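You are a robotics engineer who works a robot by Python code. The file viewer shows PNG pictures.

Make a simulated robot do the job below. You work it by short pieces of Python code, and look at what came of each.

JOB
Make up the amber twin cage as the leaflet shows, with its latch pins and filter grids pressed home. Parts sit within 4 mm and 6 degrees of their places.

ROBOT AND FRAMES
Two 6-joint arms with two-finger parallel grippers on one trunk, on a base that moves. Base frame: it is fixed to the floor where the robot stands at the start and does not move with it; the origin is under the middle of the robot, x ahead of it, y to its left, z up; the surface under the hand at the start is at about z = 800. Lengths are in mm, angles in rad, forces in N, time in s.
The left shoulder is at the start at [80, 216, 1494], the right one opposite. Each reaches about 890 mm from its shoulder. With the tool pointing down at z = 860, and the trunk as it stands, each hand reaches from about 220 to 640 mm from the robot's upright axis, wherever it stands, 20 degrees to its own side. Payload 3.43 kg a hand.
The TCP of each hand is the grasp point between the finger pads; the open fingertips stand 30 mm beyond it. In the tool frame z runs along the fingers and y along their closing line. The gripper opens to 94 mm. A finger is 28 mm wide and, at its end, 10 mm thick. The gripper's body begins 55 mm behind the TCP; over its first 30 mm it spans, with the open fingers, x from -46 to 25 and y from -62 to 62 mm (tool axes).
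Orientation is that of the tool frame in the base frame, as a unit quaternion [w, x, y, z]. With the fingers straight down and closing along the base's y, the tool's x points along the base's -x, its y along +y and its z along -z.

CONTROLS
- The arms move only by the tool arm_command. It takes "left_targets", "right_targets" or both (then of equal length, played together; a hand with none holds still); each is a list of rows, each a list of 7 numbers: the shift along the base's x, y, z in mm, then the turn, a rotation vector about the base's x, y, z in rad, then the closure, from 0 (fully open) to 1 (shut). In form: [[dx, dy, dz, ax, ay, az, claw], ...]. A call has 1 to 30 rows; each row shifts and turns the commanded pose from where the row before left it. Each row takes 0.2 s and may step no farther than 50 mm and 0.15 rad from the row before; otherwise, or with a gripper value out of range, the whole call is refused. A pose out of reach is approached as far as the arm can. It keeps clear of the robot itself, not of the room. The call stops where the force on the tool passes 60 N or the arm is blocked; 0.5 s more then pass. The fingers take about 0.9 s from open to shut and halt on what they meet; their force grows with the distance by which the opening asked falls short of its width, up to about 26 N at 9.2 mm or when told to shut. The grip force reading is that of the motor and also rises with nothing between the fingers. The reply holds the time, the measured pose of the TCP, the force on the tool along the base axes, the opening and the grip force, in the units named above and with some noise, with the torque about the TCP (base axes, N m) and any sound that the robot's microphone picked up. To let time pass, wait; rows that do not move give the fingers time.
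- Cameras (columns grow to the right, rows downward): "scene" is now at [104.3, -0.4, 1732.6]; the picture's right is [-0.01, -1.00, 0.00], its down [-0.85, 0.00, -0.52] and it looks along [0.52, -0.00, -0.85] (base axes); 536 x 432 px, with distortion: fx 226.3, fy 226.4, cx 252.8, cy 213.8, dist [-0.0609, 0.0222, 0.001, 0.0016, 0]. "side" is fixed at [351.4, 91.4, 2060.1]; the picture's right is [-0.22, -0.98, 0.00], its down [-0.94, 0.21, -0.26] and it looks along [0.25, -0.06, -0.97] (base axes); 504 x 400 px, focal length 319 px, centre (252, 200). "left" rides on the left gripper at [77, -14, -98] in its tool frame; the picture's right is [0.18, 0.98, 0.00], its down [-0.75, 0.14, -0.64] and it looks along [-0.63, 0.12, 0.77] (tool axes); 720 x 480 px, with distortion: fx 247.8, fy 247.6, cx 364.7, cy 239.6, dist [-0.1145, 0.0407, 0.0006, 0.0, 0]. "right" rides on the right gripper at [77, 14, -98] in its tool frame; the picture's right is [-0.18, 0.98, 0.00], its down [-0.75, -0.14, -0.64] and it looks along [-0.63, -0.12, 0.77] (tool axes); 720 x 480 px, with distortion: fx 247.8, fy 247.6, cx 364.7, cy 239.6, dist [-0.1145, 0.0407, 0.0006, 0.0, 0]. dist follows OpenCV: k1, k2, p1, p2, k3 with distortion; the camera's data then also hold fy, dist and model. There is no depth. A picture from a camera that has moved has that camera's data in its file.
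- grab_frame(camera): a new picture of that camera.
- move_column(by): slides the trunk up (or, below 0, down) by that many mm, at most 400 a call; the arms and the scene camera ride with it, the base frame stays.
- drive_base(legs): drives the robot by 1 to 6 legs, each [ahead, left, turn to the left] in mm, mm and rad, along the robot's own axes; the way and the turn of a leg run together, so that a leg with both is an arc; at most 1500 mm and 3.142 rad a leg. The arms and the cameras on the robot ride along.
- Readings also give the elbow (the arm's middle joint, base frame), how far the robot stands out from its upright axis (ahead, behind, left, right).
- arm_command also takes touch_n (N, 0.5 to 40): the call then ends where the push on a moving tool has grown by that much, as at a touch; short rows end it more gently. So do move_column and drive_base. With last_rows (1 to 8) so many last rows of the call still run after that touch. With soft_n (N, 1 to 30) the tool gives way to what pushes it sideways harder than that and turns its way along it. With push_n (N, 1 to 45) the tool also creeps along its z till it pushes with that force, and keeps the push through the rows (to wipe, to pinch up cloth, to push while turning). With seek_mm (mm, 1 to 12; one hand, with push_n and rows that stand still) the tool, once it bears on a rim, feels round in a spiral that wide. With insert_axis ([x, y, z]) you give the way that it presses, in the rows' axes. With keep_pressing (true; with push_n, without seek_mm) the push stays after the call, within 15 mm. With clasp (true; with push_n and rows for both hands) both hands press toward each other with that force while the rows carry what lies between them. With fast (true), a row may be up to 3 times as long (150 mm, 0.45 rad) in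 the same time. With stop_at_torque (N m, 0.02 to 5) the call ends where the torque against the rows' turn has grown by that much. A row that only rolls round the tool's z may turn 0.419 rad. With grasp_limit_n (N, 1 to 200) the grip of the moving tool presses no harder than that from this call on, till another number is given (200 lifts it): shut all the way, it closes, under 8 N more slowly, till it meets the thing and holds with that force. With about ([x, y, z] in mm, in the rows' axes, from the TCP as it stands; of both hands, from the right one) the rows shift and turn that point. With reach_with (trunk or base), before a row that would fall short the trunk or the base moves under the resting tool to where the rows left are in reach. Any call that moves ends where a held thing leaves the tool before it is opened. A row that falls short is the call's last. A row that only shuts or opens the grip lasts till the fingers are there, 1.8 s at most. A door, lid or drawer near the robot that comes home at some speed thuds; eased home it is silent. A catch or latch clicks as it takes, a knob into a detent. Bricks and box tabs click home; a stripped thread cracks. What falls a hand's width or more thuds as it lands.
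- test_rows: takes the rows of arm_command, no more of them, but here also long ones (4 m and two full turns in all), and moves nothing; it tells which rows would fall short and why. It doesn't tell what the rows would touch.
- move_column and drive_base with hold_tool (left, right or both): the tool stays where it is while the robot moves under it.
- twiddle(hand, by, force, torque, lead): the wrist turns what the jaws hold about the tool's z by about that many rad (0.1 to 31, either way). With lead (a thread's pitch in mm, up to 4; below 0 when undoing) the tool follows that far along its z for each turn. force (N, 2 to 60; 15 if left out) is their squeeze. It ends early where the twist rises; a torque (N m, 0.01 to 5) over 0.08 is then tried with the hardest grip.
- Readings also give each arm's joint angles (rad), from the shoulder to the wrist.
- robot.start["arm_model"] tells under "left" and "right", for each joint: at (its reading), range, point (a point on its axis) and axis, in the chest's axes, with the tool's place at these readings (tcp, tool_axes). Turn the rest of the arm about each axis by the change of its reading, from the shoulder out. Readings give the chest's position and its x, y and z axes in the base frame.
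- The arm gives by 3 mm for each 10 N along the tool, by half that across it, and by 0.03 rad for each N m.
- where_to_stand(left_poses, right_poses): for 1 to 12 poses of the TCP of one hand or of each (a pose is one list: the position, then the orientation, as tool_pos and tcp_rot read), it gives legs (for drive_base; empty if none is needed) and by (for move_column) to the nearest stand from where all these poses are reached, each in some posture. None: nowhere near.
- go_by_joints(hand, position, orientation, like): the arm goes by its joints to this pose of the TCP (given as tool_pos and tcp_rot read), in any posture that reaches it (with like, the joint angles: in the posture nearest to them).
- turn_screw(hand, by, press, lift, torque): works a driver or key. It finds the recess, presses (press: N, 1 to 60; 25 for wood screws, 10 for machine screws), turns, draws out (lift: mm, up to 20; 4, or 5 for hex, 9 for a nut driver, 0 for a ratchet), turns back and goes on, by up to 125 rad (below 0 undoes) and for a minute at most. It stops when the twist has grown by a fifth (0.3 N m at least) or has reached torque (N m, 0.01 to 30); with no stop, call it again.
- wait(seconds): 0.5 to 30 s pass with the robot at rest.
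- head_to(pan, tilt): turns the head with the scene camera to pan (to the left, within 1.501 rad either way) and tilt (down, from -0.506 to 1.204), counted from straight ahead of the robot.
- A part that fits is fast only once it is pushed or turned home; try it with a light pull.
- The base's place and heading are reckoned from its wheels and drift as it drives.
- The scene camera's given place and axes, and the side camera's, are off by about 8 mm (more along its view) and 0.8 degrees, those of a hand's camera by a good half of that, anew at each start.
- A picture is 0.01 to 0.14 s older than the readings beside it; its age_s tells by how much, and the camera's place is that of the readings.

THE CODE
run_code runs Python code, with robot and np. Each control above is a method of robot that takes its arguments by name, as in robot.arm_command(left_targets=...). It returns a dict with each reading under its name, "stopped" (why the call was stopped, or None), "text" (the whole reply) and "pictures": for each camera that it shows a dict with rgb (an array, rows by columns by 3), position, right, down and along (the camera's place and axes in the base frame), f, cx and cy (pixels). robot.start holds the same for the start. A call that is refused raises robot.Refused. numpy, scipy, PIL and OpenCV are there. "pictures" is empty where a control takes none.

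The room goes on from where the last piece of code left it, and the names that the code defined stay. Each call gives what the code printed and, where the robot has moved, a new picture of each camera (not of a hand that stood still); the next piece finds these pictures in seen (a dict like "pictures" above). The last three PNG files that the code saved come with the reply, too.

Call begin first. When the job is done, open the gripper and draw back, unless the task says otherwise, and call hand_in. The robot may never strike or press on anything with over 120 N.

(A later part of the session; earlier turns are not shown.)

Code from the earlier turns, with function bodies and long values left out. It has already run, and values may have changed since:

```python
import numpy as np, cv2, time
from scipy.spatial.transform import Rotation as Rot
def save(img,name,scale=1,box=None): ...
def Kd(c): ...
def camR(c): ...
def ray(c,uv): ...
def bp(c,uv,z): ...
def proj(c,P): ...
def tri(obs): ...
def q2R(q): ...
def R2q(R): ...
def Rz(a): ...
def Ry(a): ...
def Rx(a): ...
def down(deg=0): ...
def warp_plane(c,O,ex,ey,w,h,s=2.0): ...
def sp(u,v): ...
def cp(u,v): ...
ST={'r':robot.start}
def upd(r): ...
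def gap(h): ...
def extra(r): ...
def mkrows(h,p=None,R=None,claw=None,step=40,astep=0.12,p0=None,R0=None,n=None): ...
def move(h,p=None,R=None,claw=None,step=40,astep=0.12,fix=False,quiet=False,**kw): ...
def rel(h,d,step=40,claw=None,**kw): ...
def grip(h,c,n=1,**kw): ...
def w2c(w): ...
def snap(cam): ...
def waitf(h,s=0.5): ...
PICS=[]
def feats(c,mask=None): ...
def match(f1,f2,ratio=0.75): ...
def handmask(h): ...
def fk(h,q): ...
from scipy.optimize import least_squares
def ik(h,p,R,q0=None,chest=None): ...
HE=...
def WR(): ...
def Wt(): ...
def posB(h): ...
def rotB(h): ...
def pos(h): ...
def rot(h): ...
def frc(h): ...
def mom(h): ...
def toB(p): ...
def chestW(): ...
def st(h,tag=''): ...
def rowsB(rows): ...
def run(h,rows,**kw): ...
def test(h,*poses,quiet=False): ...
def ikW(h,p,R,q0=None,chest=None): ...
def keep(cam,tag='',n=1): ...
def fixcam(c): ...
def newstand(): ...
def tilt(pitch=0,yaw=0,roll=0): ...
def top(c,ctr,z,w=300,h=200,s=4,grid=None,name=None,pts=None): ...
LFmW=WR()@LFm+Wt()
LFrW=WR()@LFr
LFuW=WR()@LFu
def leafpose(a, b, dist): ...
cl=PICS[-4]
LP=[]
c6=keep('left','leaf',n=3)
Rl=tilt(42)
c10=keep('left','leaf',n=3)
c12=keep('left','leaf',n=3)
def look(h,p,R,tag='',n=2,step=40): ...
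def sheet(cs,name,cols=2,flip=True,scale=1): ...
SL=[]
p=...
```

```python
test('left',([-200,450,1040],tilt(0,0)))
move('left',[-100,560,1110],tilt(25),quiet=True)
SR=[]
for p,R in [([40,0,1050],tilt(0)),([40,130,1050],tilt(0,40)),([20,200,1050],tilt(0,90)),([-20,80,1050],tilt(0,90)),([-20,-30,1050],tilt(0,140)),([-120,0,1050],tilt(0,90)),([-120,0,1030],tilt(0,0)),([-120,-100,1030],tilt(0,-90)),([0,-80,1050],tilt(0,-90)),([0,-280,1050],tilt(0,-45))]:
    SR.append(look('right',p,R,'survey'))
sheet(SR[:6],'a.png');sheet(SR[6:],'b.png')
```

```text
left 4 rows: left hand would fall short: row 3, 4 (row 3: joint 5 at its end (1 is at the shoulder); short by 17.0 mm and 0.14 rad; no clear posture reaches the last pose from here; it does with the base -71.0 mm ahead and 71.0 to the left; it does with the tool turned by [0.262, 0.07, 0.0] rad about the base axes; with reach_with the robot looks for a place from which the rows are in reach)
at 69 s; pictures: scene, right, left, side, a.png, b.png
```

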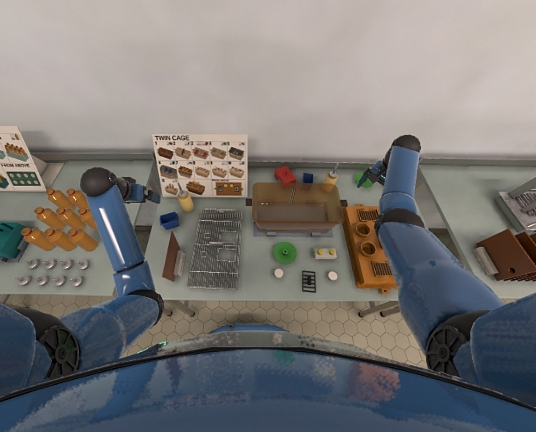

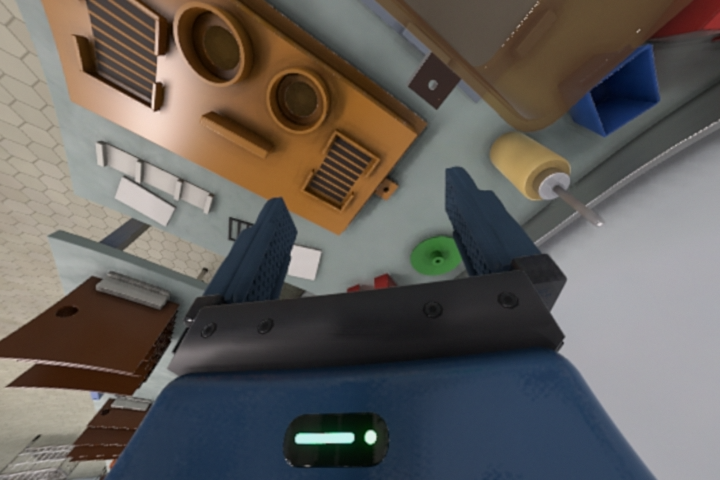

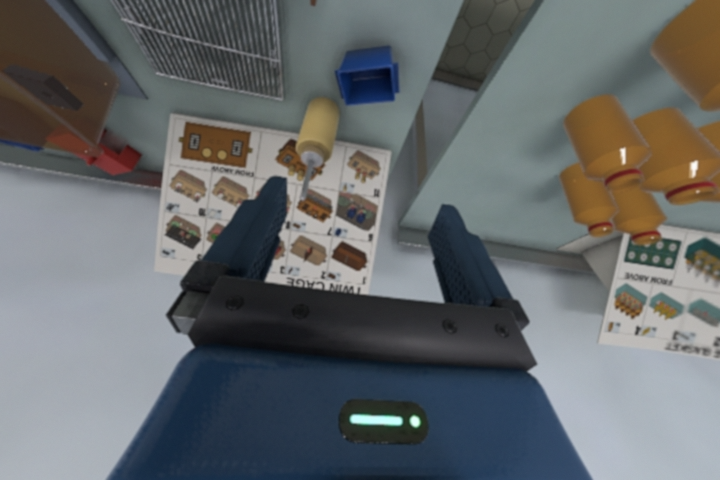

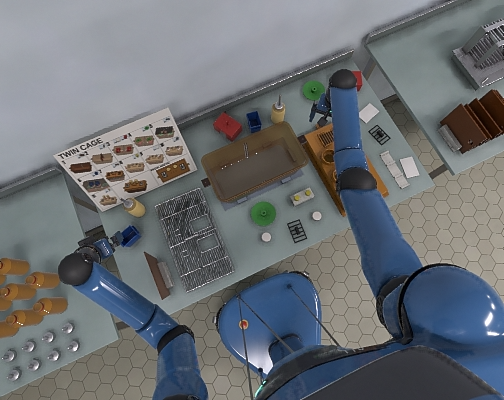

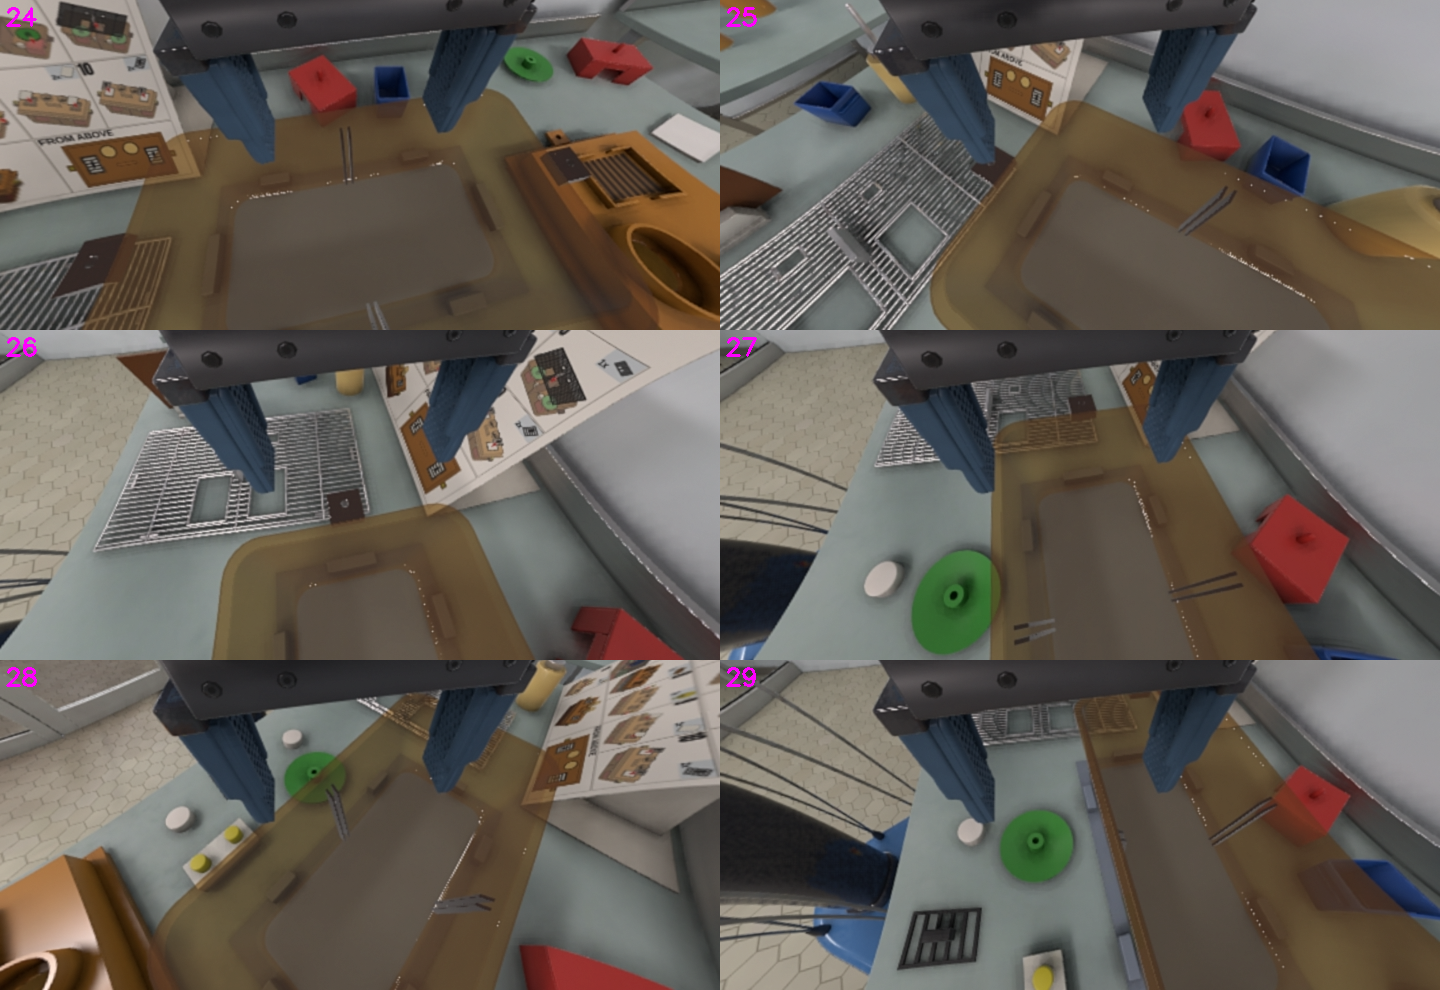

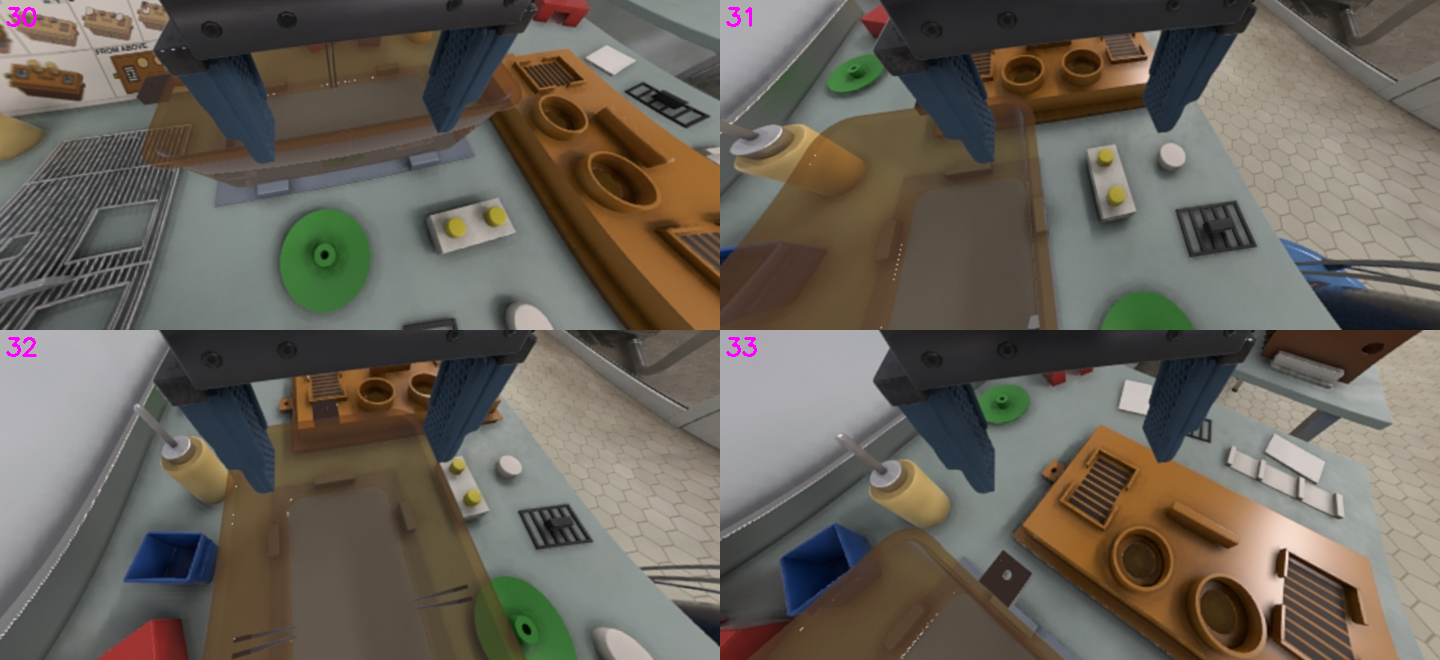

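```python
cs=[robot.grab_frame(camera='right')['pictures']['right'] for i in range(6)]
print(np.array([np.r_[c['position'],c['along']*1000] for c in cs]))
for c in PICS[8:]:
    if c['cam'] in('left','right') and c['id']%4==0:
        print(c['id'],c['cam'],c['tR'].T@(c['pB']-c['tp']),c['tR'].T@c['RB'][:,2])
lib5=r'''
MASK={h:handmask(h) for h in('left','right')}
def gray(c):
    if 'g' not in c: c['g']=cv2.cvtColor(c['rgb'],cv2.COLOR_RGB2GRAY).astype(np.float32)
    return c['g']
def patch(c,O,ex,ey,w,s,col=False):
    W=int(w*s)|1
    uu,vv=np.meshgrid((np.arange(W)-W//2)/s,(W//2-np.arange(W))/s)
    P=np.array(O,float)+uu[...,None]*np.array(ex,float)+vv[...,None]*np.array(ey,float)
    uv=proj(c,P.reshape(-1,3)).reshape(W,W,2).astype(np.float32)
    src=c['rgb'].astype(np.float32) if col else gray(c)
    im=cv2.remap(src,uv[...,0],uv[...,1],cv2.INTER_CUBIC)
    m=cv2.remap(MASK.get(c['cam'],np.full(c['rgb'].shape[:2],255,np.uint8)),uv[...,0],uv[...,1],cv2.INTER_NEAREST)
    return im,m>0
def res(c,O,ex,ey):
    u=proj(c,np.array([O,O+ex,O+ey]));J=np.array([u[1]-u[0],u[2]-u[0]])
    if u.min()<-5000: return 0
    v=O-c['position']
    if (v@c['along'])/np.linalg.norm(v)<0.45: return 0
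    return np.linalg.svd(J)[1][1]
def track(O,ex,ey,pics,w=22,srch=8,s=3,thr=0.88,minres=0.5,col=False,ref=None):
    O=np.array(O,float);ex=np.array(ex,float);ey=np.array(ey,float)
    L=[]
    for c in pics:
        r=res(c,O,ex,ey)
        if r<minres: continue
        im,m=patch(c,O,ex,ey,w+2*srch,s,col)
        k=int(srch*s)
        if m[k:-k,k:-k].all(): L.append((r,c,im,m))
    if len(L)<2: return []
    L.sort(key=lambda t:-t[0]-(100 if t[1] is ref else 0));k=int(srch*s);r0,c0,im0,_=L[0]
    obs=[(c0['id'],proj(c0,O))]
    if im0[k:-k,k:-k].std()<6: return []
    for r,c,im,m in L[1:]:
        sg=0.7*s*np.sqrt(max(1/r**2-1/r0**2,1e-3))
        T=cv2.GaussianBlur(im0,(0,0),sg)[k:-k,k:-k]
        R=cv2.matchTemplate(im,T,cv2.TM_CCOEFF_NORMED);_,mx,_,(x,y)=cv2.minMaxLoc(R)
        if mx<thr or x in(0,R.shape[1]-1) or y in(0,R.shape[0]-1): continue
        g=np.array([R[y,x+1]-R[y,x-1],R[y+1,x]-R[y-1,x]])/2
        hxy=(R[y+1,x+1]-R[y+1,x-1]-R[y-1,x+1]+R[y-1,x-1])/4
        H=np.array([[R[y,x+1]+R[y,x-1]-2*mx,hxy],[hxy,R[y+1,x]+R[y-1,x]-2*mx]])
        ev=np.linalg.eigvalsh(-H)
        if ev[0]<=0 or ev[0]/ev[1]<0.12: continue
        d=-np.linalg.solve(H,g)
        obs.append((c['id'],proj(c,O+ex*(x+d[0]-k)/s-ey*(y+d[1]-k)/s)))
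    return obs if len(obs)>=2 else []
'''
open('lib5.py','w').write(lib5);exec(lib5)
HP=[c for c in PICS if c['cam'] in('left','right') and c['stand']==1]
TR=[]
for a in np.arange(-175,205,18.):
    for b in np.arange(-165,95,18.):
        o=track(LFmW+a*LFrW+b*LFuW,LFrW,LFuW,HP,srch=12)
        if len(o)>=3: TR.append(o)
print(len(TR),np.bincount([i for t in TR for i,_ in t]))
save(top(PICS[30],(-170,-80),815,300,260,4,grid=20),'a.png')
save(top(PICS[31],(-170,-80),815,300,260,4,grid=20),'b.png')
```

```text
[[ 790.8 -227.6 1148.   463.3 -436.6 -771.2]
 [ 790.8 -227.6 1148.   463.3 -436.6 -771.2]
 [ 790.8 -227.6 1148.   463.3 -436.6 -771.2]
 [ 790.8 -227.6 1148.   463.3 -436.6 -771.2]
 [ 790.8 -227.6 1148.   463.3 -436.6 -771.2]
 [ 790.8 -227.6 1148.   463.3 -436.6 -771.2]]
8 right [ 78.773  13.262 -97.482] [-0.631 -0.116  0.767]
12 left [ 77.398 -13.045 -98.754] [-0.631  0.121  0.766]
16 left [ 77.413 -13.337 -99.552] [-0.633  0.117  0.765]
20 left [ 76.03  -14.211 -99.491] [-0.632  0.118  0.766]
24 right [ 77.488  14.185 -96.986] [-0.632 -0.117  0.767]
28 right [ 76.833  14.974 -97.4  ] [-0.631 -0.118  0.767]
32 right [ 76.878  14.465 -96.918] [-0.632 -0.118  0.766]
223 [  0   0   0   0   0   0   0 152 127   0   0  96  79  51  89 130 123  67  40  68  28   0  42  85  76   5  27   2   6   6  79]
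at 69 s; pictures: a.png, b.png
```

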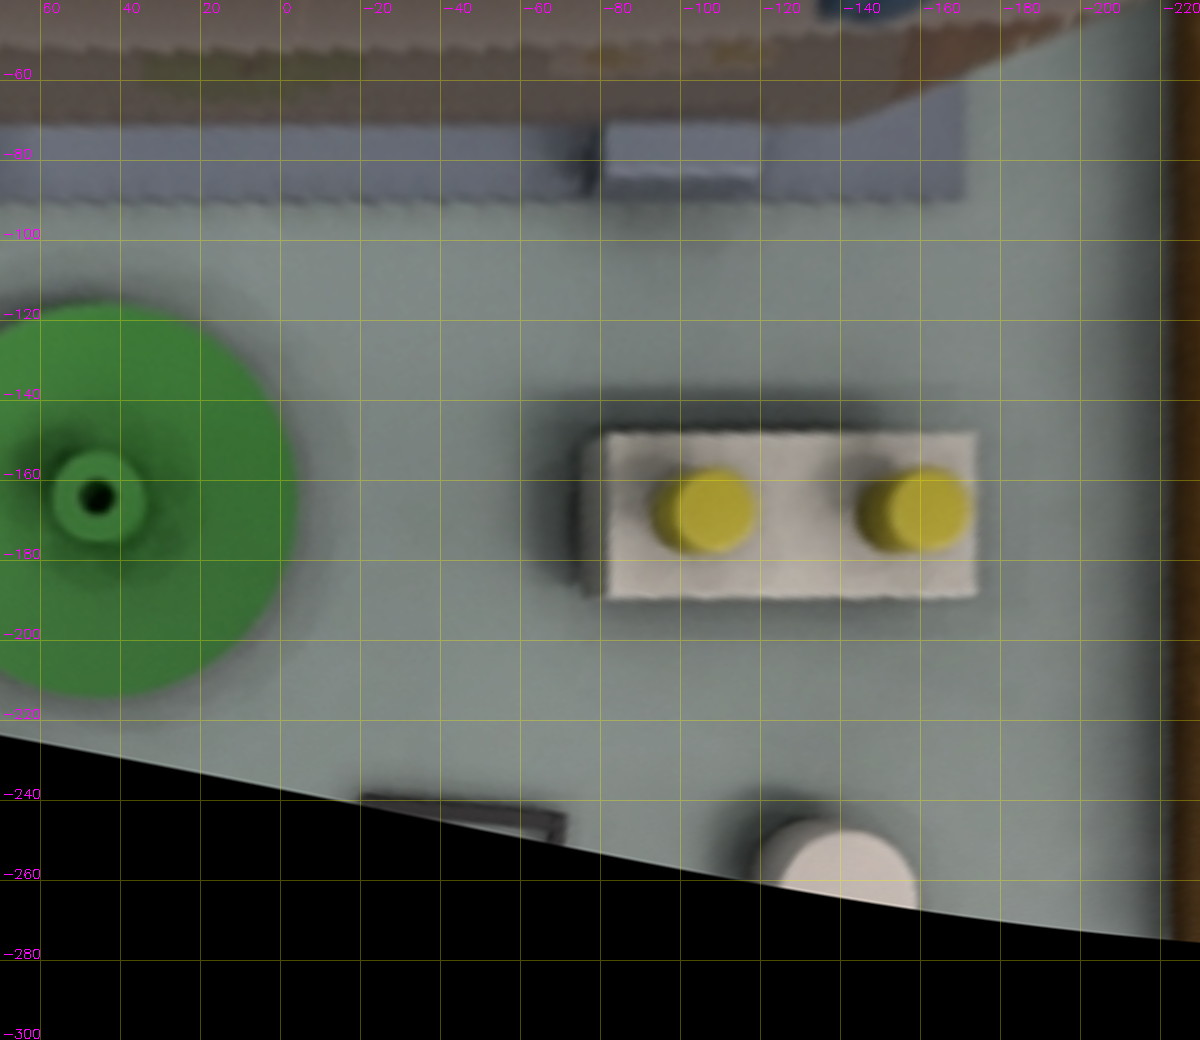

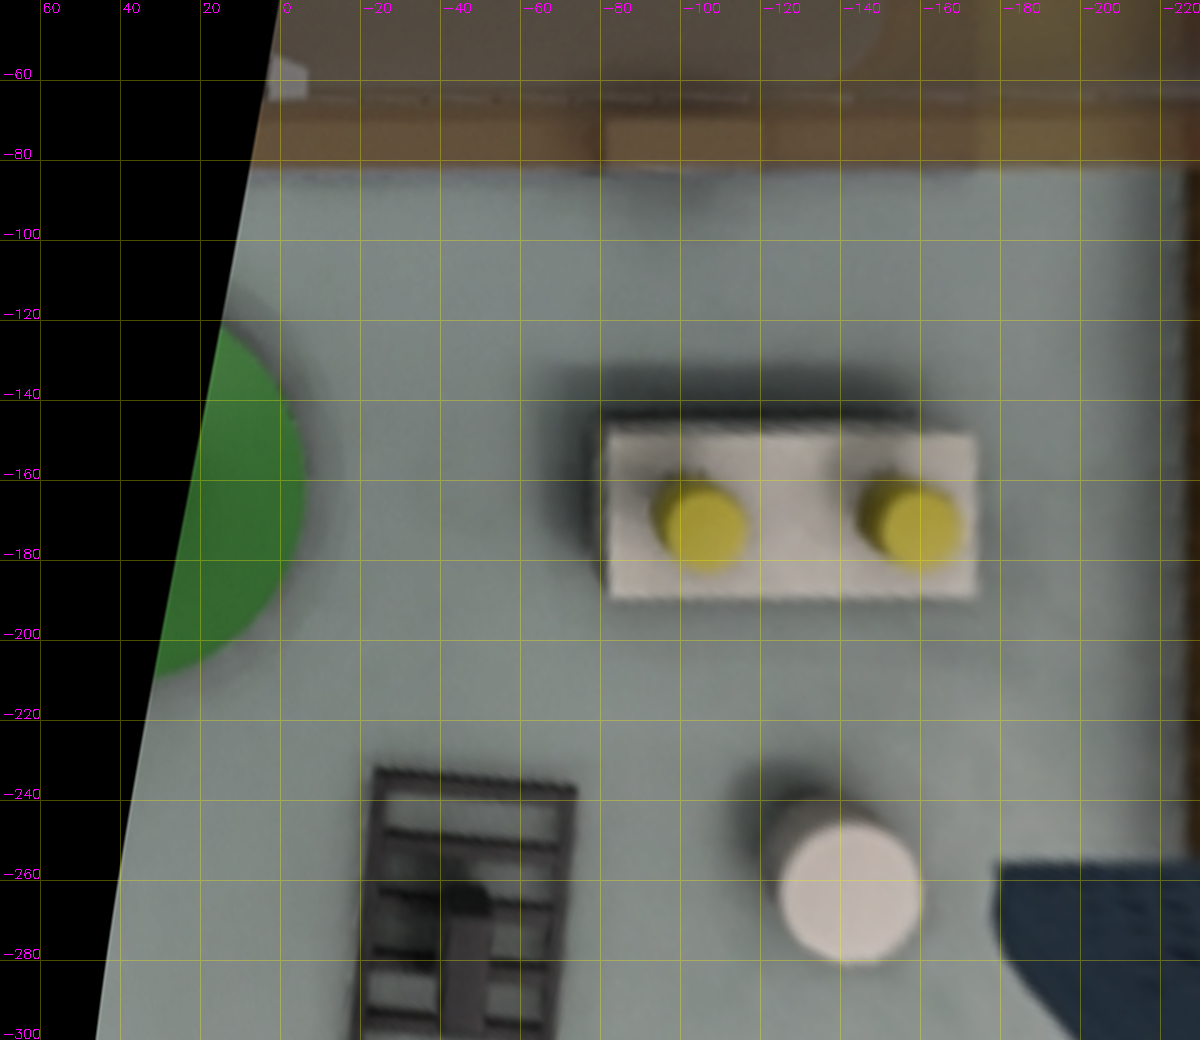

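```python
EX=np.array([0,-1.,0]);EY=np.array([1.,0,0])
seeds=[((-164,45,826),16),((-167,-102,836),24),((-167,-152,836),24),((-257,-135,828),44),((-233,-24,803),16),((-237,-73,803),16),((-305,-19,803),16),((-309,-68,803),16),((-148,-80,820),12),((-188,-80,820),12),((-148,-172,820),12),((-188,-172,820),12)]
T2=[]
for O,w in seeds:
    o=track(O,EX,EY,HP,w=w,srch=7,thr=0.8,minres=0.45,col=True)
    print(O,[i for i,_ in o])
    if len(o)>=2: T2.append(o)
from scipy.sparse import lil_matrix
def BA(tracks,verbose=True):
    X0=np.array([tri([(PICS[i],uv) for i,uv in t])[0] for t in tracks])
    ob=[(k,i,uv) for k,t in enumerate(tracks) for i,uv in t]
    kk=np.array([o[0] for o in ob]);ii=np.array([o[1] for o in ob]);UV=np.array([o[2] for o in ob])
    ids=sorted(set(ii))
    def f(x):
        for j,h in enumerate(('left','right')): HE[h]=(Rot.from_rotvec(x[6*j:6*j+3]/1000).as_matrix(),x[6*j+3:6*j+6].copy())
        X=x[12:].reshape(-1,3);r=np.zeros((len(ob),2))
        for i in ids:
            m=ii==i; r[m]=proj(fixcam(PICS[i]),X[kk[m]])-UV[m]
        return np.r_[r.ravel(),x[:12]*0.02]
    Sp=lil_matrix((2*len(ob)+12,12+X0.size),dtype=int);Sp[:,:12]=1
    for n,k in enumerate(kk): Sp[2*n:2*n+2,12+3*k:15+3*k]=1
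    x0=np.r_[np.zeros(12),X0.ravel()]
    for j,h in enumerate(('left','right')):
        if h in HE: x0[6*j:6*j+6]=np.r_[Rot.from_matrix(HE[h][0]).as_rotvec()*1000,HE[h][1]]
    s=least_squares(f,x0,jac_sparsity=Sp,loss='soft_l1',f_scale=0.3,x_scale='jac',max_nfev=60)
    r=f(s.x)[:-12].reshape(-1,2);e=np.linalg.norm(r,axis=1)
    print('HE',s.x[:12].round(2),'med',np.median(e))
    if verbose: print({int(i):(int((ii==i).sum()),round(float(np.median(e[ii==i])),2)) for i in ids})
    out=[[ (i,uv) for (k2,i,uv),ee in zip(ob,e) if k2==k and ee<1.0] for k in range(len(tracks))]
    for c in PICS:
        if c['stand'] is not None: fixcam(c)
    return s.x[12:].reshape(-1,3),[t for t in out if len(t)>=2]
X,tt=BA(TR+T2); X,tt=BA(tt)
print(X[-len(T2):])
```

```text
(-164, 45, 826) [30, 32, 27, 29, 28]
(-167, -102, 836) [30, 31]
(-167, -152, 836) [30, 31]
(-257, -135, 828) [31, 28, 32]
(-233, -24, 803) [30, 31, 29, 32]
(-237, -73, 803) [30, 29, 31, 32]
(-305, -19, 803) [31, 29, 32]
(-309, -68, 803) [29, 31, 32]
(-148, -80, 820) [29, 31, 30, 32, 28]
(-188, -80, 820) [29, 30, 31, 32]
(-148, -172, 820) [28, 30, 31]
(-188, -172, 820) [30, 28, 31]
HE [  4.93   5.31  -0.6    0.24  -1.7   -7.57  -2.72 -13.59   0.61   4.09   0.98  -2.72] med 0.5015377150923571
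{7: (152, 0.32), 8: (127, 0.37), 11: (96, 0.39), 12: (79, 1.32), 13: (51, 0.29), 14: (89, 0.95), 15: (130, 0.77), 16: (123, 0.61), 17: (67, 0.59), 18: (40, 1.1), 19: (68, 0.21), 20: (28, 0.22), 22: (42, 1.06), 23: (85, 0.42), 24: (76, 0.64), 25: (5, 0.87), 26: (27, 0.66), 27: (3, 1.82), 28: (11, 1.31), 29: (13, 1.53), 30: (88, 0.43), 31: (11, 1.55), 32: (8, 0.25)}
HE [  5.83   4.84  -0.63   0.41  -1.43  -7.5   -3.35 -16.     0.21   5.49   1.    -3.31] med 0.32809844793978904
{7: (146, 0.25), 8: (123, 0.33), 11: (93, 0.31), 12: (23, 0.84), 13: (51, 0.29), 14: (52, 0.68), 15: (90, 0.36), 16: (106, 0.51), 17: (50, 0.36), 18: (9, 0.92), 19: (65, 0.21), 20: (27, 0.23), 22: (18, 1.06), 23: (80, 0.29), 24: (59, 0.44), 25: (3, 0.93), 26: (21, 0.47), 27: (1, 0.25), 28: (5, 0.35), 29: (6, 0.21), 30: (81, 0.34), 31: (3, 0.34), 32: (6, 0.34)}
[[ 261.424  223.735 1041.028]
 [-163.251   46.521  822.625]
 [-166.258 -108.119  821.211]
 [-166.874 -161.721  821.822]
 [-263.48  -138.087  820.556]
 [-234.341  -23.517  800.56 ]
 [-310.548  -15.495  801.795]
 [-309.731  -66.248  804.79 ]
 [-149.343  -79.87   821.276]
 [-189.193  -79.701  821.715]
 [-148.651 -170.772  823.189]
 [-189.88  -172.069  822.533]]
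at 69 s; pictures: none, as the robot has not moved
```

```python
def BA(tracks,verbose=True,cut=1.0,perpic=False):
    ob=[(k,i,uv) for k,t in enumerate(tracks) for i,uv in t]
    kk=np.array([o[0] for o in ob]);ii=np.array([o[1] for o in ob]);UV=np.array([o[2] for o in ob])
    ids=sorted(set(ii));N=len(tracks)
    VC=np.zeros((len(ob),3))
    for i in ids: m=ii==i;VC[m]=ray(PICS[i],UV[m])@camR(PICS[i])
    wt=np.ones(len(ob));store={}
    def f(x):
        for j,h in enumerate(('left','right')): HE[h]=(Rot.from_rotvec(x[6*j:6*j+3]/1000).as_matrix(),x[6*j+3:6*j+6].copy())
        V=np.zeros((len(ob),3));C=np.zeros((len(ob),3))
        for i in ids:
            m=ii==i;c=fixcam(PICS[i]);V[m]=VC[m]@np.array([c['right'],c['down'],c['along']]);C[m]=c['position']
        M=np.eye(3)-V[:,:,None]*V[:,None,:];D=np.full(len(ob),300.)
        for it in range(2):
            w=(wt*(300/D)**2)[:,None,None]
            A=np.zeros((N,3,3));b=np.zeros((N,3));np.add.at(A,kk,M*w);np.add.at(b,kk,np.einsum('nij,nj->ni',M*w,C))
            X=np.linalg.solve(A,b[...,None])[...,0];D=np.linalg.norm(X[kk]-C,axis=1)
        r=np.einsum('nij,nj->ni',M,X[kk]-C)/D[:,None]*248
        store['X']=X;store['e']=np.linalg.norm(r,axis=1)
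        return np.r_[(r*np.sqrt(wt)[:,None]).ravel(),x[:12]*0.02]
    x=np.zeros(12)
    for it in range(6):
        s=least_squares(f,x,method='lm',diff_step=1e-4 if it else None);x=s.x;f(x);e=store['e'];wt[:]=1/(1+(e/(0.25 if it>1 else 0.6))**2)
    cov=np.linalg.inv(s.jac.T@s.jac)*0.2**2
    print('HE',x.round(2),'med',np.median(e),'\nsd',np.sqrt(np.diag(cov)).round(2))
    if verbose: print({int(i):(int((ii==i).sum()),round(float(np.median(e[ii==i])),2)) for i in ids})
    for c in PICS:
        if c['stand'] is not None: fixcam(c)
    return store['X']
X=BA(TR+T2);print(X[-len(T2):])
```

```text
HE [  6.01   5.03  -0.74   0.33  -1.26  -7.57  -4.15 -14.9    0.05   4.96   0.9   -3.31] med 0.29228061074986367 
sd [0.18 0.13 0.15 0.09 0.09 0.05 0.36 0.33 0.18 0.18 0.13 0.1 ]
{7: (152, 0.16), 8: (127, 0.21), 11: (96, 0.19), 12: (79, 1.12), 13: (51, 0.12), 14: (89, 0.8), 15: (130, 0.48), 16: (123, 0.35), 17: (67, 0.39), 18: (40, 1.18), 19: (68, 0.11), 20: (28, 0.14), 22: (42, 0.76), 23: (85, 0.19), 24: (76, 0.3), 25: (5, 1.08), 26: (27, 0.49), 27: (3, 1.39), 28: (11, 0.69), 29: (13, 0.44), 30: (88, 0.27), 31: (11, 1.53), 32: (8, 0.3)}
[[-163.044   46.533  822.654]
 [-166.142 -107.742  822.702]
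 [-166.741 -161.171  823.187]
 [-262.907 -138.099  821.361]
 [-234.13   -23.511  801.232]
 [-235.66   -73.026  805.538]
 [-309.714  -15.785  802.829]
 [-308.823  -66.405  805.858]
 [-149.071  -79.841  821.702]
 [-188.946  -79.721  822.421]
 [-148.355 -170.604  823.604]
 [-189.412 -171.864  822.991]]
at 69 s; pictures: none, as the robot has not moved
```

```python
for i in range(6):
    r=upd(robot.wait(seconds=0.5));c=robot.grab_frame(camera='right')['pictures']['right']
    print(c['position'],c['along']*1000,c['right']*1000,posB('right'),ST['r']['right_tcp_rot'],ST['r']['right_joint angles'])
TA=TR+T2
def pnp(c,P,UV):
    R0=camR(c);p0=c['position'].copy()
    def mk(x):
        d=dict(c);R=Rot.from_rotvec(x[:3]/1000).as_matrix()@R0;d.update(position=p0+x[3:],right=R[:,0],down=R[:,1],along=R[:,2]);return d
    s=least_squares(lambda x:np.r_[(proj(mk(x),P)-UV).ravel(),x*0.05],np.zeros(6),loss='soft_l1',f_scale=0.3)
    return s.x,np.median(np.linalg.norm(s.fun[:-6].reshape(-1,2),axis=1)),mk(s.x)
for i in (7,8,11,12,13,14,15,16,17,18,19,20,22,23,24,26,30):
    o=[(X[k],uv) for k,t in enumerate(TA) for j,uv in t if j==i]
    x,e,_=pnp(PICS[i],np.array([a for a,b in o]),np.array([b for a,b in o]));print(i,x.round(1),round(e,2))
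```

```text
[ 790.8 -227.3 1148. ] [ 463.3 -436.8 -771.1] [682.9 730.5  -3.4] [ 848.3 -282.2 1050.2] [-0.004, 0.279, 0.96, 0.0] [0.429, 0.812, 0.0, 0.824, 0.002, -1.642, 0.37]
[ 790.7 -227.2 1148.1] [ 463.3 -436.8 -771.1] [682.9 730.5  -3.5] [ 848.2 -282.  1050.3] [-0.004, 0.279, 0.96, 0.0] [0.429, 0.812, 0.0, 0.824, 0.002, -1.642, 0.37]
[ 790.8 -227.2 1148.1] [ 463.3 -436.8 -771.1] [682.9 730.5  -3.4] [ 848.3 -282.1 1050.3] [-0.004, 0.279, 0.96, 0.0] [0.429, 0.812, 0.0, 0.824, 0.002, -1.642, 0.37]
[ 790.8 -227.3 1148.1] [ 463.3 -436.8 -771.1] [682.9 730.5  -3.4] [ 848.3 -282.1 1050.3] [-0.004, 0.279, 0.96, 0.0] [0.429, 0.812, 0.0, 0.824, 0.002, -1.642, 0.37]
[ 790.8 -227.3 1148.1] [ 463.3 -436.8 -771.1] [682.9 730.5  -3.4] [ 848.3 -282.1 1050.3] [-0.004, 0.279, 0.96, 0.0] [0.429, 0.812, 0.0, 0.824, 0.002, -1.642, 0.37]
[ 790.8 -227.2 1148.1] [ 463.3 -436.8 -771.1] [682.9 730.5  -3.4] [ 848.3 -282.1 1050.3] [-0.004, 0.279, 0.96, 0.0] [0.429, 0.812, 0.0, 0.824, 0.002, -1.642, 0.37]
7 [-2.4 -2.7 -1.8 -0.8  1.3 -1. ] 0.14
8 [ 1.3 -0.1  4.1  1.5 -1.9 -0.2] 0.24
11 [ 0.3 -2.1  0.5 -0.2 -0.1 -0.5] 0.19
12 [-2.  -1.3 -1.8 -0.4 -0.5  0.1] 0.35
13 [-0.2 -2.6  1.8 -0.4 -0.3 -0.3] 0.15
14 [-2.6 12.8 -2.2  1.2  0.4  1.6] 0.35
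15 [ 0.  -2.1 -1.8 -0.2  0.7 -0. ] 0.32
16 [ 1.3 -0.7  2.   0.4 -0.9 -0.2] 0.3
17 [ 0.9 -9.3  2.  -1.  -0.2 -1.8] 0.3
18 [ 0.5 -9.9 -0.2 -1.8  1.1 -1.4] 0.16
19 [ 0.3 -2.2  2.6 -0.8 -0.8 -0.5] 0.21
20 [ 0.  -4.4 -1.4 -2.2 -0.4 -0.1] 0.18
22 [-2.4 -5.8  0.6  0.6  0.3 -2.2] 0.16
23 [-2.3 -3.7 -1.2 -0.8  0.7 -1.4] 0.21
24 [ 4.8 -1.1  0.9 -0.3 -1.1 -1.3] 0.24
26 [-1.1 -2.2  4.4  3.1  0.5 -2.1] 0.15
30 [ 3.8  3.6  1.7  1.1 -1.5 -0.3] 0.32
at 72 s; pictures: scene, side
```

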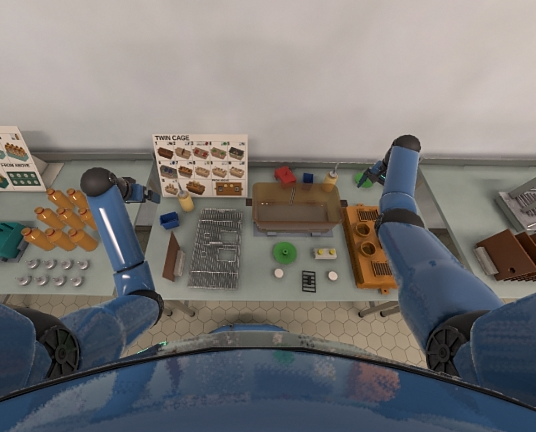

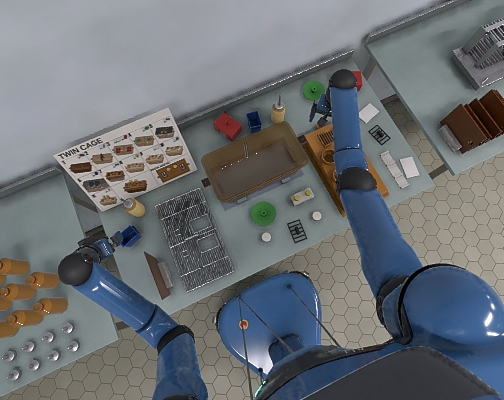

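```python
def keep(cam,tag='',n=1,_k=keep):
    c=_k(cam,tag,n)
    if cam in('left','right'): c['q']=np.array(ST['r'][cam+'_joint angles'])
    return c
# leaflet plane from the adjusted points
PL=X[:len(TR)]
for it in range(4):
    m=PL.mean(0);n=np.linalg.svd(PL-m)[2][2];d=(PL-m)@n;PL=PL[np.abs(d)<2.5*d.std()]
n*=np.sign(n[2]);print(m,n,d.std())
LFnW=n;LFmW=LFmW-((LFmW-m)@n)*n;LFrW=np.cross([0,0,1],n);LFrW/=np.linalg.norm(LFrW);LFuW=np.cross(n,LFrW)
P0=np.array([60,400,1070.]);R0=tilt(30)
move('left',P0,R0,quiet=True);upd(robot.wait(seconds=1));cref=keep('left','test')
def relpose(c):
    P=[];U=[]
    for a in np.arange(-175,205,30.):
        for b in np.arange(-165,95,25.):
            O=LFmW+a*LFrW+b*LFuW
            o=track(O,LFrW,LFuW,[cref,c],srch=7,ref=cref)
            if o: P.append(O);U.append(o[1][1])
    x,e,_=pnp(c,np.array(P),np.array(U));return x.round(1),round(e,2),len(P)
for dp,dR in [((0,0,0),tilt(38)),((0,0,0),tilt(22)),((0,0,30),R0),((0,0,-25),R0),((0,40,0),R0),((0,-40,0),R0),((0,0,0),tilt(30,10)),((0,0,0),tilt(30,-10))]:
    move('left',P0+dp,dR,quiet=True);qa=np.array(ST['r']['left_joint angles'])
    move('left',P0,R0,quiet=True);upd(robot.wait(seconds=0.5));c1=keep('left','test')
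    upd(robot.wait(seconds=2));c2=keep('left','test')
    print(np.sign((c2['q']-qa).round(2)),relpose(c1),relpose(c2),c2['tR'].T@(c2['pB']-c2['tp']))
```

```text
[203.983 404.93  940.835] [-0.867  0.     0.499] 0.6543672588187255
[ 0.  1.  0. -1. -1. -1.  0.] (array([ 1.1, -1.6, -0.6,  1. , -1.2, -0.1]), np.float64(0.11), 77) (array([ 1. , -1.6, -0.8,  1. , -1.1, -0.1]), np.float64(0.11), 76) [ 77.22  -12.463 -98.709]
[-1. -1.  0.  1.  0.  1.  0.] (array([ 0.1,  0.4, -1.8,  0.2, -0.5,  0.5]), np.float64(0.1), 75) (array([ 0.1,  0.3, -1.7,  0.1, -0.5,  0.5]), np.float64(0.1), 75) [ 76.94  -14.366 -96.619]
[ 0. -1.  0. -1. -1.  1.  1.] (array([ 0.6, -0.5,  0.8,  0.3, -1.7, -0.7]), np.float64(0.1), 76) (array([ 0.4, -0.3,  0.6,  0.3, -1.6, -0.5]), np.float64(0.11), 77) [ 75.752 -13.055 -98.248]
[ 0.  1.  0.  1.  0. -1.  0.] (array([-1.1, -1.1,  2.7, -0.2, -1.2, -1.3]), np.float64(0.08), 77) (array([-1. , -1.1,  2.7, -0.1, -1.2, -1.3]), np.float64(0.08), 77) [ 74.889 -14.267 -99.767]
[-1. -1.  0.  0. -1.  1.  1.] (array([-2.3, -0. , -1. ,  1.3, -1.3,  0.4]), np.float64(0.12), 76) (array([-2.1,  0. , -1.1,  1.3, -1.5,  0.5]), np.float64(0.12), 75) [ 78.29  -13.48  -98.039]
[ 1. -1.  0.  1.  1.  0. -1.] (array([-0.5,  3. ,  0.2,  1.3, -0.6,  1.5]), np.float64(0.08), 76) (array([-0.3,  2.7,  0.4,  1.3, -0.7,  1.5]), np.float64(0.09), 76) [ 77.822 -14.411 -96.651]
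[ 1. -1.  0.  1.  1.  1. -1.] (array([ 0.7, -0.4,  0.5,  0.8, -1.3, -0.9]), np.float64(0.09), 77) (array([ 0.8, -0.5,  0.5,  0.8, -1.3, -0.8]), np.float64(0.11), 77) [ 76.854 -13.297 -99.834]
[-1. -1.  0.  1. -1.  1.  1.] (array([-1.4, -0. , -1.2,  0.9, -1.5,  0.1]), np.float64(0.09), 77) (array([-1.4, -0.1, -1.1,  0.9, -1.6, -0. ]), np.float64(0.1), 77) [ 76.603 -13.347 -98.741]
at 109 s; pictures: scene, left, side
```

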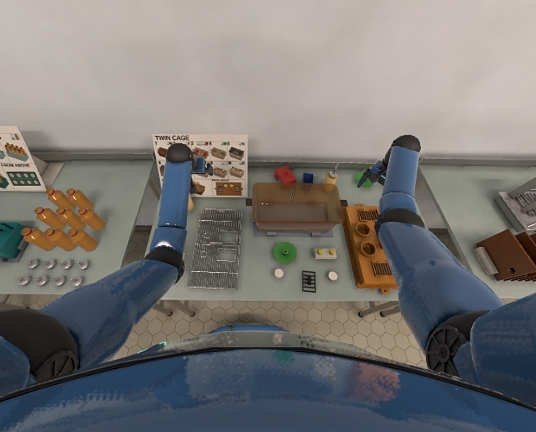

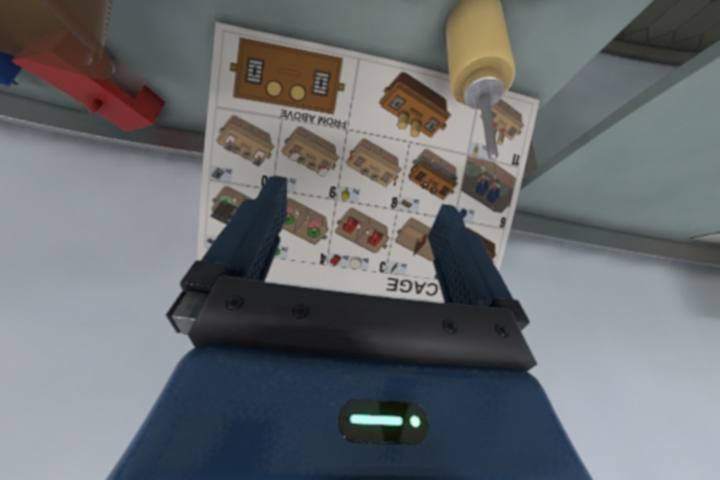

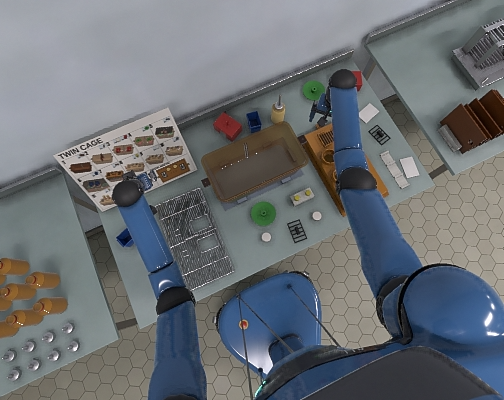

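```python
HP=[c for c in PICS if c['cam'] in('left','right') and c['stand']==1 and (c['tag']!='test' or c is cref)]
TR=[]
for a in np.arange(-175,205,18.):
    for b in np.arange(-165,95,18.):
        o=track(LFmW+a*LFrW+b*LFuW,LFrW,LFuW,HP,srch=5,thr=0.92,w=18)
        if len(o)>=3: TR.append(o)
def BA2(tracks,intr=False,sp=0.5,sr=1.2,iters=5):
    ob=[(k,i,uv) for k,t in enumerate(tracks) for i,uv in t]
    kk=np.array([o[0] for o in ob]);ii=np.array([o[1] for o in ob]);UV=np.array([o[2] for o in ob])
    ids=sorted(set(ii));N=len(tracks);ms={i:np.where(ii==i)[0] for i in ids}
    wt=np.ones(len(ob));store={};cache={}
    def f(x):
        for j,h in enumerate(('left','right')): HE[h]=(Rot.from_rotvec(x[6*j:6*j+3]/1000).as_matrix(),x[6*j+3:6*j+6].copy())
        key=x[12:17].tobytes()
        if cache.get('k')!=key:
            d=dict(PICS[ids[0]]);d.update(f=247.8+x[12],fy=247.6+x[12],cx=364.7+x[13],cy=239.6+x[14],dist=np.array([-0.1145+x[15]/1000,0.0407+x[16]/1000,0.0006,0,0]))
            cache['k']=key;cache['v']=ray(d,UV)@camR(d)
        VC=cache['v'];V=np.zeros((len(ob),3));C=np.zeros((len(ob),3))
        y=x[17:].reshape(-1,6);dR=Rot.from_rotvec(y[:,:3]/1000).as_matrix()
        for n,i in enumerate(ids):
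            m=ms[i];c=fixcam(PICS[i]);V[m]=VC[m]@np.array([c['right'],c['down'],c['along']])@dR[n].T;C[m]=c['position']+y[n,3:]
        M=np.eye(3)-V[:,:,None]*V[:,None,:];D=store.get('D0',np.full(len(ob),300.))
        w=(wt*(300/D)**2)[:,None,None]
        A=np.zeros((N,3,3));b=np.zeros((N,3));np.add.at(A,kk,M*w);np.add.at(b,kk,np.einsum('nij,nj->ni',M*w,C))
        X=np.linalg.solve(A,b[...,None])[...,0];D=np.linalg.norm(X[kk]-C,axis=1)
        r=np.einsum('nij,nj->ni',M,X[kk]-C)/D[:,None]*248
        store['X']=X;store['e']=np.linalg.norm(r,axis=1);store['D']=D
        return np.r_[(r*np.sqrt(wt)[:,None]).ravel()/0.2,x[:12]/np.tile([8,8,8,5,5,5],2),x[12:17]/(10 if intr else 1e-3),(y/np.array([sr]*3+[sp]*3)).ravel()]
    x=np.zeros(17+6*len(ids))
    for j,h in enumerate(('left','right')): x[6*j:6*j+6]=np.r_[Rot.from_matrix(HE[h][0]).as_rotvec()*1000,HE[h][1]]
    for it in range(iters):
        f(x);store['D0']=store['D'];e=store['e'];wt[:]=1/(1+(e/(0.25 if it>1 else 0.8))**2)
        r0=f(x);J=np.array([(f(x+1e-3*v)-r0)/1e-3 for v in np.eye(len(x))]).T
        x=x-np.linalg.solve(J.T@J,J.T@r0)
    f(x);e=store['e'];sd=np.sqrt(np.diag(np.linalg.inv(J.T@J)))
    print('HE',x[:12].round(2),'intr',x[12:17].round(2),'med',np.median(e),'\nsd',sd[:17].round(2))
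    y=x[17:].reshape(-1,6);print('pic rms',y.std(0))
    store['y']={i:y[n] for n,i in enumerate(ids)};store['med']={int(i):round(float(np.median(e[ms[i]])),2) for i in ids}
    print(store['med'])
    for c in PICS:
        if c['stand'] is not None: fixcam(c)
    return store
s1=BA2(TR+T2,intr=True)
s0=BA2(TR+T2,intr=False)
for i,v in s0['y'].items(): print(i,v.round(1))
```

```text
HE [ 5.5   4.32 -0.65  0.39 -2.47 -7.98  2.72 -8.58  0.21  1.36  1.02 -1.15] intr [ 0.16 -0.38 -0.62 -0.3   0.19] med 0.05729840234621541 
sd [0.67 0.73 0.64 0.27 0.46 0.4  0.88 0.82 0.75 0.34 0.51 0.49 0.26 0.11 0.13 0.49 0.29]
pic rms [0.538 0.721 0.571 0.496 0.411 0.308]
{7: 0.09, 8: 0.05, 11: 0.05, 12: 0.05, 13: 0.06, 14: 0.05, 15: 0.05, 16: 0.06, 17: 0.06, 18: 0.09, 19: 0.05, 20: 0.04, 22: 0.05, 23: 0.04, 24: 0.05, 25: 0.19, 26: 0.08, 27: 0.05, 28: 0.11, 29: 0.09, 30: 0.06, 31: 0.06, 32: 0.1, 34: 0.08}
HE [ 4.45  4.8  -0.7   0.74 -1.91 -8.11  2.46 -8.59  0.28  1.86  1.94 -1.19] intr [ 0. -0. -0. -0. -0.] med 0.0639850262264112 
sd [0.63 0.7  0.64 0.25 0.44 0.33 0.87 0.78 0.74 0.3  0.47 0.42 0.   0.   0.   0.   0.  ]
pic rms [0.574 0.665 0.648 0.514 0.453 0.335]
{7: 0.1, 8: 0.05, 11: 0.05, 12: 0.06, 13: 0.06, 14: 0.05, 15: 0.05, 16: 0.07, 17: 0.06, 18: 0.1, 19: 0.07, 20: 0.04, 22: 0.06, 23: 0.07, 24: 0.05, 25: 0.19, 26: 0.09, 27: 0.05, 28: 0.1, 29: 0.09, 30: 0.06, 31: 0.1, 32: 0.12, 34: 0.09}
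7 [-0.3  0.9 -0.4  0.   0.2 -0.2]
8 [-0.2 -1.  -0.6  0.6 -0.   0.7]
11 [ 0.1  0.2  0.2  0.3 -0.4 -0.2]
12 [-0.9 -0.5 -0.9 -0.1 -1.3  0.2]
13 [-0.5 -0.3 -0.2 -0.6  0.   0.5]
14 [-0.3  0.  -0.6 -0.5 -0.1 -0.5]
15 [ 0.8 -0.5 -1.   0.6  0.3 -0. ]
16 [-0.2  0.5 -0.5  0.6 -0.6 -0. ]
17 [ 0.7  0.1  0.3 -0.5  0.1 -0.3]
18 [ 1.  -0.8  0.8  0.4  0.7  0.2]
19 [ 0.4  0.6  0.2 -0.1  0.3 -0.2]
20 [ 0.5  0.4  0.5 -0.2 -0.1  0.2]
22 [ 0.9 -0.8  0.3  0.4  0.1 -0.1]
23 [-0.3  0.6  0.1 -0.9 -0.2 -0.4]
24 [ 0.8 -0.6  0.6  0.1  0.5  0.2]
25 [-0.6  1.3  0.5 -0.5 -0.  -0.4]
26 [ 0.8 -1.2 -1.5  1.1 -0.3  0.1]
27 [-0.3 -0.2 -0.4  0.1 -0.4  0.1]
28 [-1.1  0.7 -0.8 -0.1 -0.1 -0.5]
29 [-0.5 -0.4  1.2 -0.3 -0.2  0. ]
30 [ 0.2 -0.3  0.6  0.6  0.2 -0.2]
31 [ 0.4  1.  -0.5 -0.4  0.3  0.5]
32 [ 0.1 -0.5  0.5  0.2 -0.  -0. ]
34 [-0.1  0.2 -0.1 -0.9  1.2  0.6]
at 109 s; pictures: none, as the robot has not moved
```

```python
print(s0['X'][-len(T2):])
def crops(items,name,w=80,s=6,cols=3,flip=False):
    """items: (pic, uv or 3D point); crops with pixel ticks"""
    ims=[]
    for c,p in items:
        uv=proj(c,p) if len(p)==3 else np.array(p,float)
        x0=int(round(uv[0]-w/2));y0=int(round(uv[1]-w/2))
        M=np.array([[s,0,-x0*s],[0,s,-y0*s]],float)
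        im=cv2.warpAffine(c['rgb'],M,(w*s,w*s),flags=cv2.INTER_CUBIC)
        stp=10 if w<=120 else 20
        for x in range((x0//stp+1)*stp,x0+w,stp):
            cv2.line(im,((x-x0)*s,0),((x-x0)*s,8),(255,255,0),1);cv2.putText(im,str(x),((x-x0)*s-12,20),0,0.38,(255,255,0),1)
        for y in range((y0//stp+1)*stp,y0+w,stp):
            cv2.line(im,(0,(y-y0)*s),(8,(y-y0)*s),(255,255,0),1);cv2.putText(im,str(y),(10,(y-y0)*s+4),0,0.38,(255,255,0),1)
        if len(p)==3: cv2.drawMarker(im,(int((uv[0]-x0)*s),int((uv[1]-y0)*s)),(255,0,0),cv2.MARKER_CROSS,9,1)
        cv2.putText(im,'#%d'%c['id'],(w*s-60,w*s-10),0,0.6,(255,0,255),2);ims.append(im)
    while len(ims)%cols: ims.append(np.zeros_like(ims[0]))
    save(np.vstack([np.hstack(ims[i:i+cols]) for i in range(0,len(ims),cols)]),name)
def fl(i,x,y):
    """pixel in a flipped sheet (any tile) -> picture pixel"""
    return (PICS[i],(719-(x%720),329-(y%330)))
print('tabL',tri([fl(18,506,232),fl(26,345,504),fl(24,95,262),fl(23,1046,727)]))
print('tabR',tri([fl(24,568,164),fl(33,1007,575),fl(32,326,411)]))
print('slot back top',tri([fl(24,346,128),fl(27,1239,579),fl(28,490,903),fl(32,236,647)]))
print('slot back bottom',tri([fl(24,348,183),fl(27,1171,597),fl(28,436,907),fl(32,293,632)]))
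print('slot front top',tri([fl(27,1016,634),fl(28,331,787),fl(32,470,594)]))
print('slot front bottom',tri([fl(27,1054,627),fl(28,344,836),fl(32,417,603)]))
save(PICS[24]['rgb'][:300][::-1,::-1],'a.png',2.2)
save(PICS[32]['rgb'][:300][::-1,::-1],'b.png',2.2)
save(PICS[26]['rgb'][:300][::-1,::-1],'c.png',2.2)
```

```text
[[-162.434   45.689  820.578]
 [-166.105 -104.802  830.813]
 [-166.467 -156.497  830.988]
 [-266.798 -139.422  815.221]
 [-233.604  -24.774  800.367]
 [-237.465  -74.104  800.986]
 [-310.334  -16.939  799.898]
 [-309.988  -67.726  801.683]
 [-148.244  -80.248  821.556]
 [-187.978  -80.536  822.082]
 [-147.489 -170.528  822.694]
 [-188.335 -171.904  822.533]]
tabL (array([ 10.891, 202.898, 933.651]), [2.57, 1.09, 0.84, 2.44])
tabR (array([  10.893, -201.791,  935.407]), [1.19, 1.32, 2.12])
slot back top (array([ 98.414,  -1.179, 926.083]), [1.4, 1.54, 0.4, 0.48])
slot back bottom (array([ 82.366,   0.058, 805.556]), [1.44, 1.09, 2.86, 0.77])
slot front top (array([-76.946,   1.021, 922.535]), [0.19, 0.81, 0.84])
slot front bottom (array([-57.574,  -1.718, 816.767]), [1.31, 1.26, 0.95])
at 109 s; pictures: a.png, b.png, c.png
```

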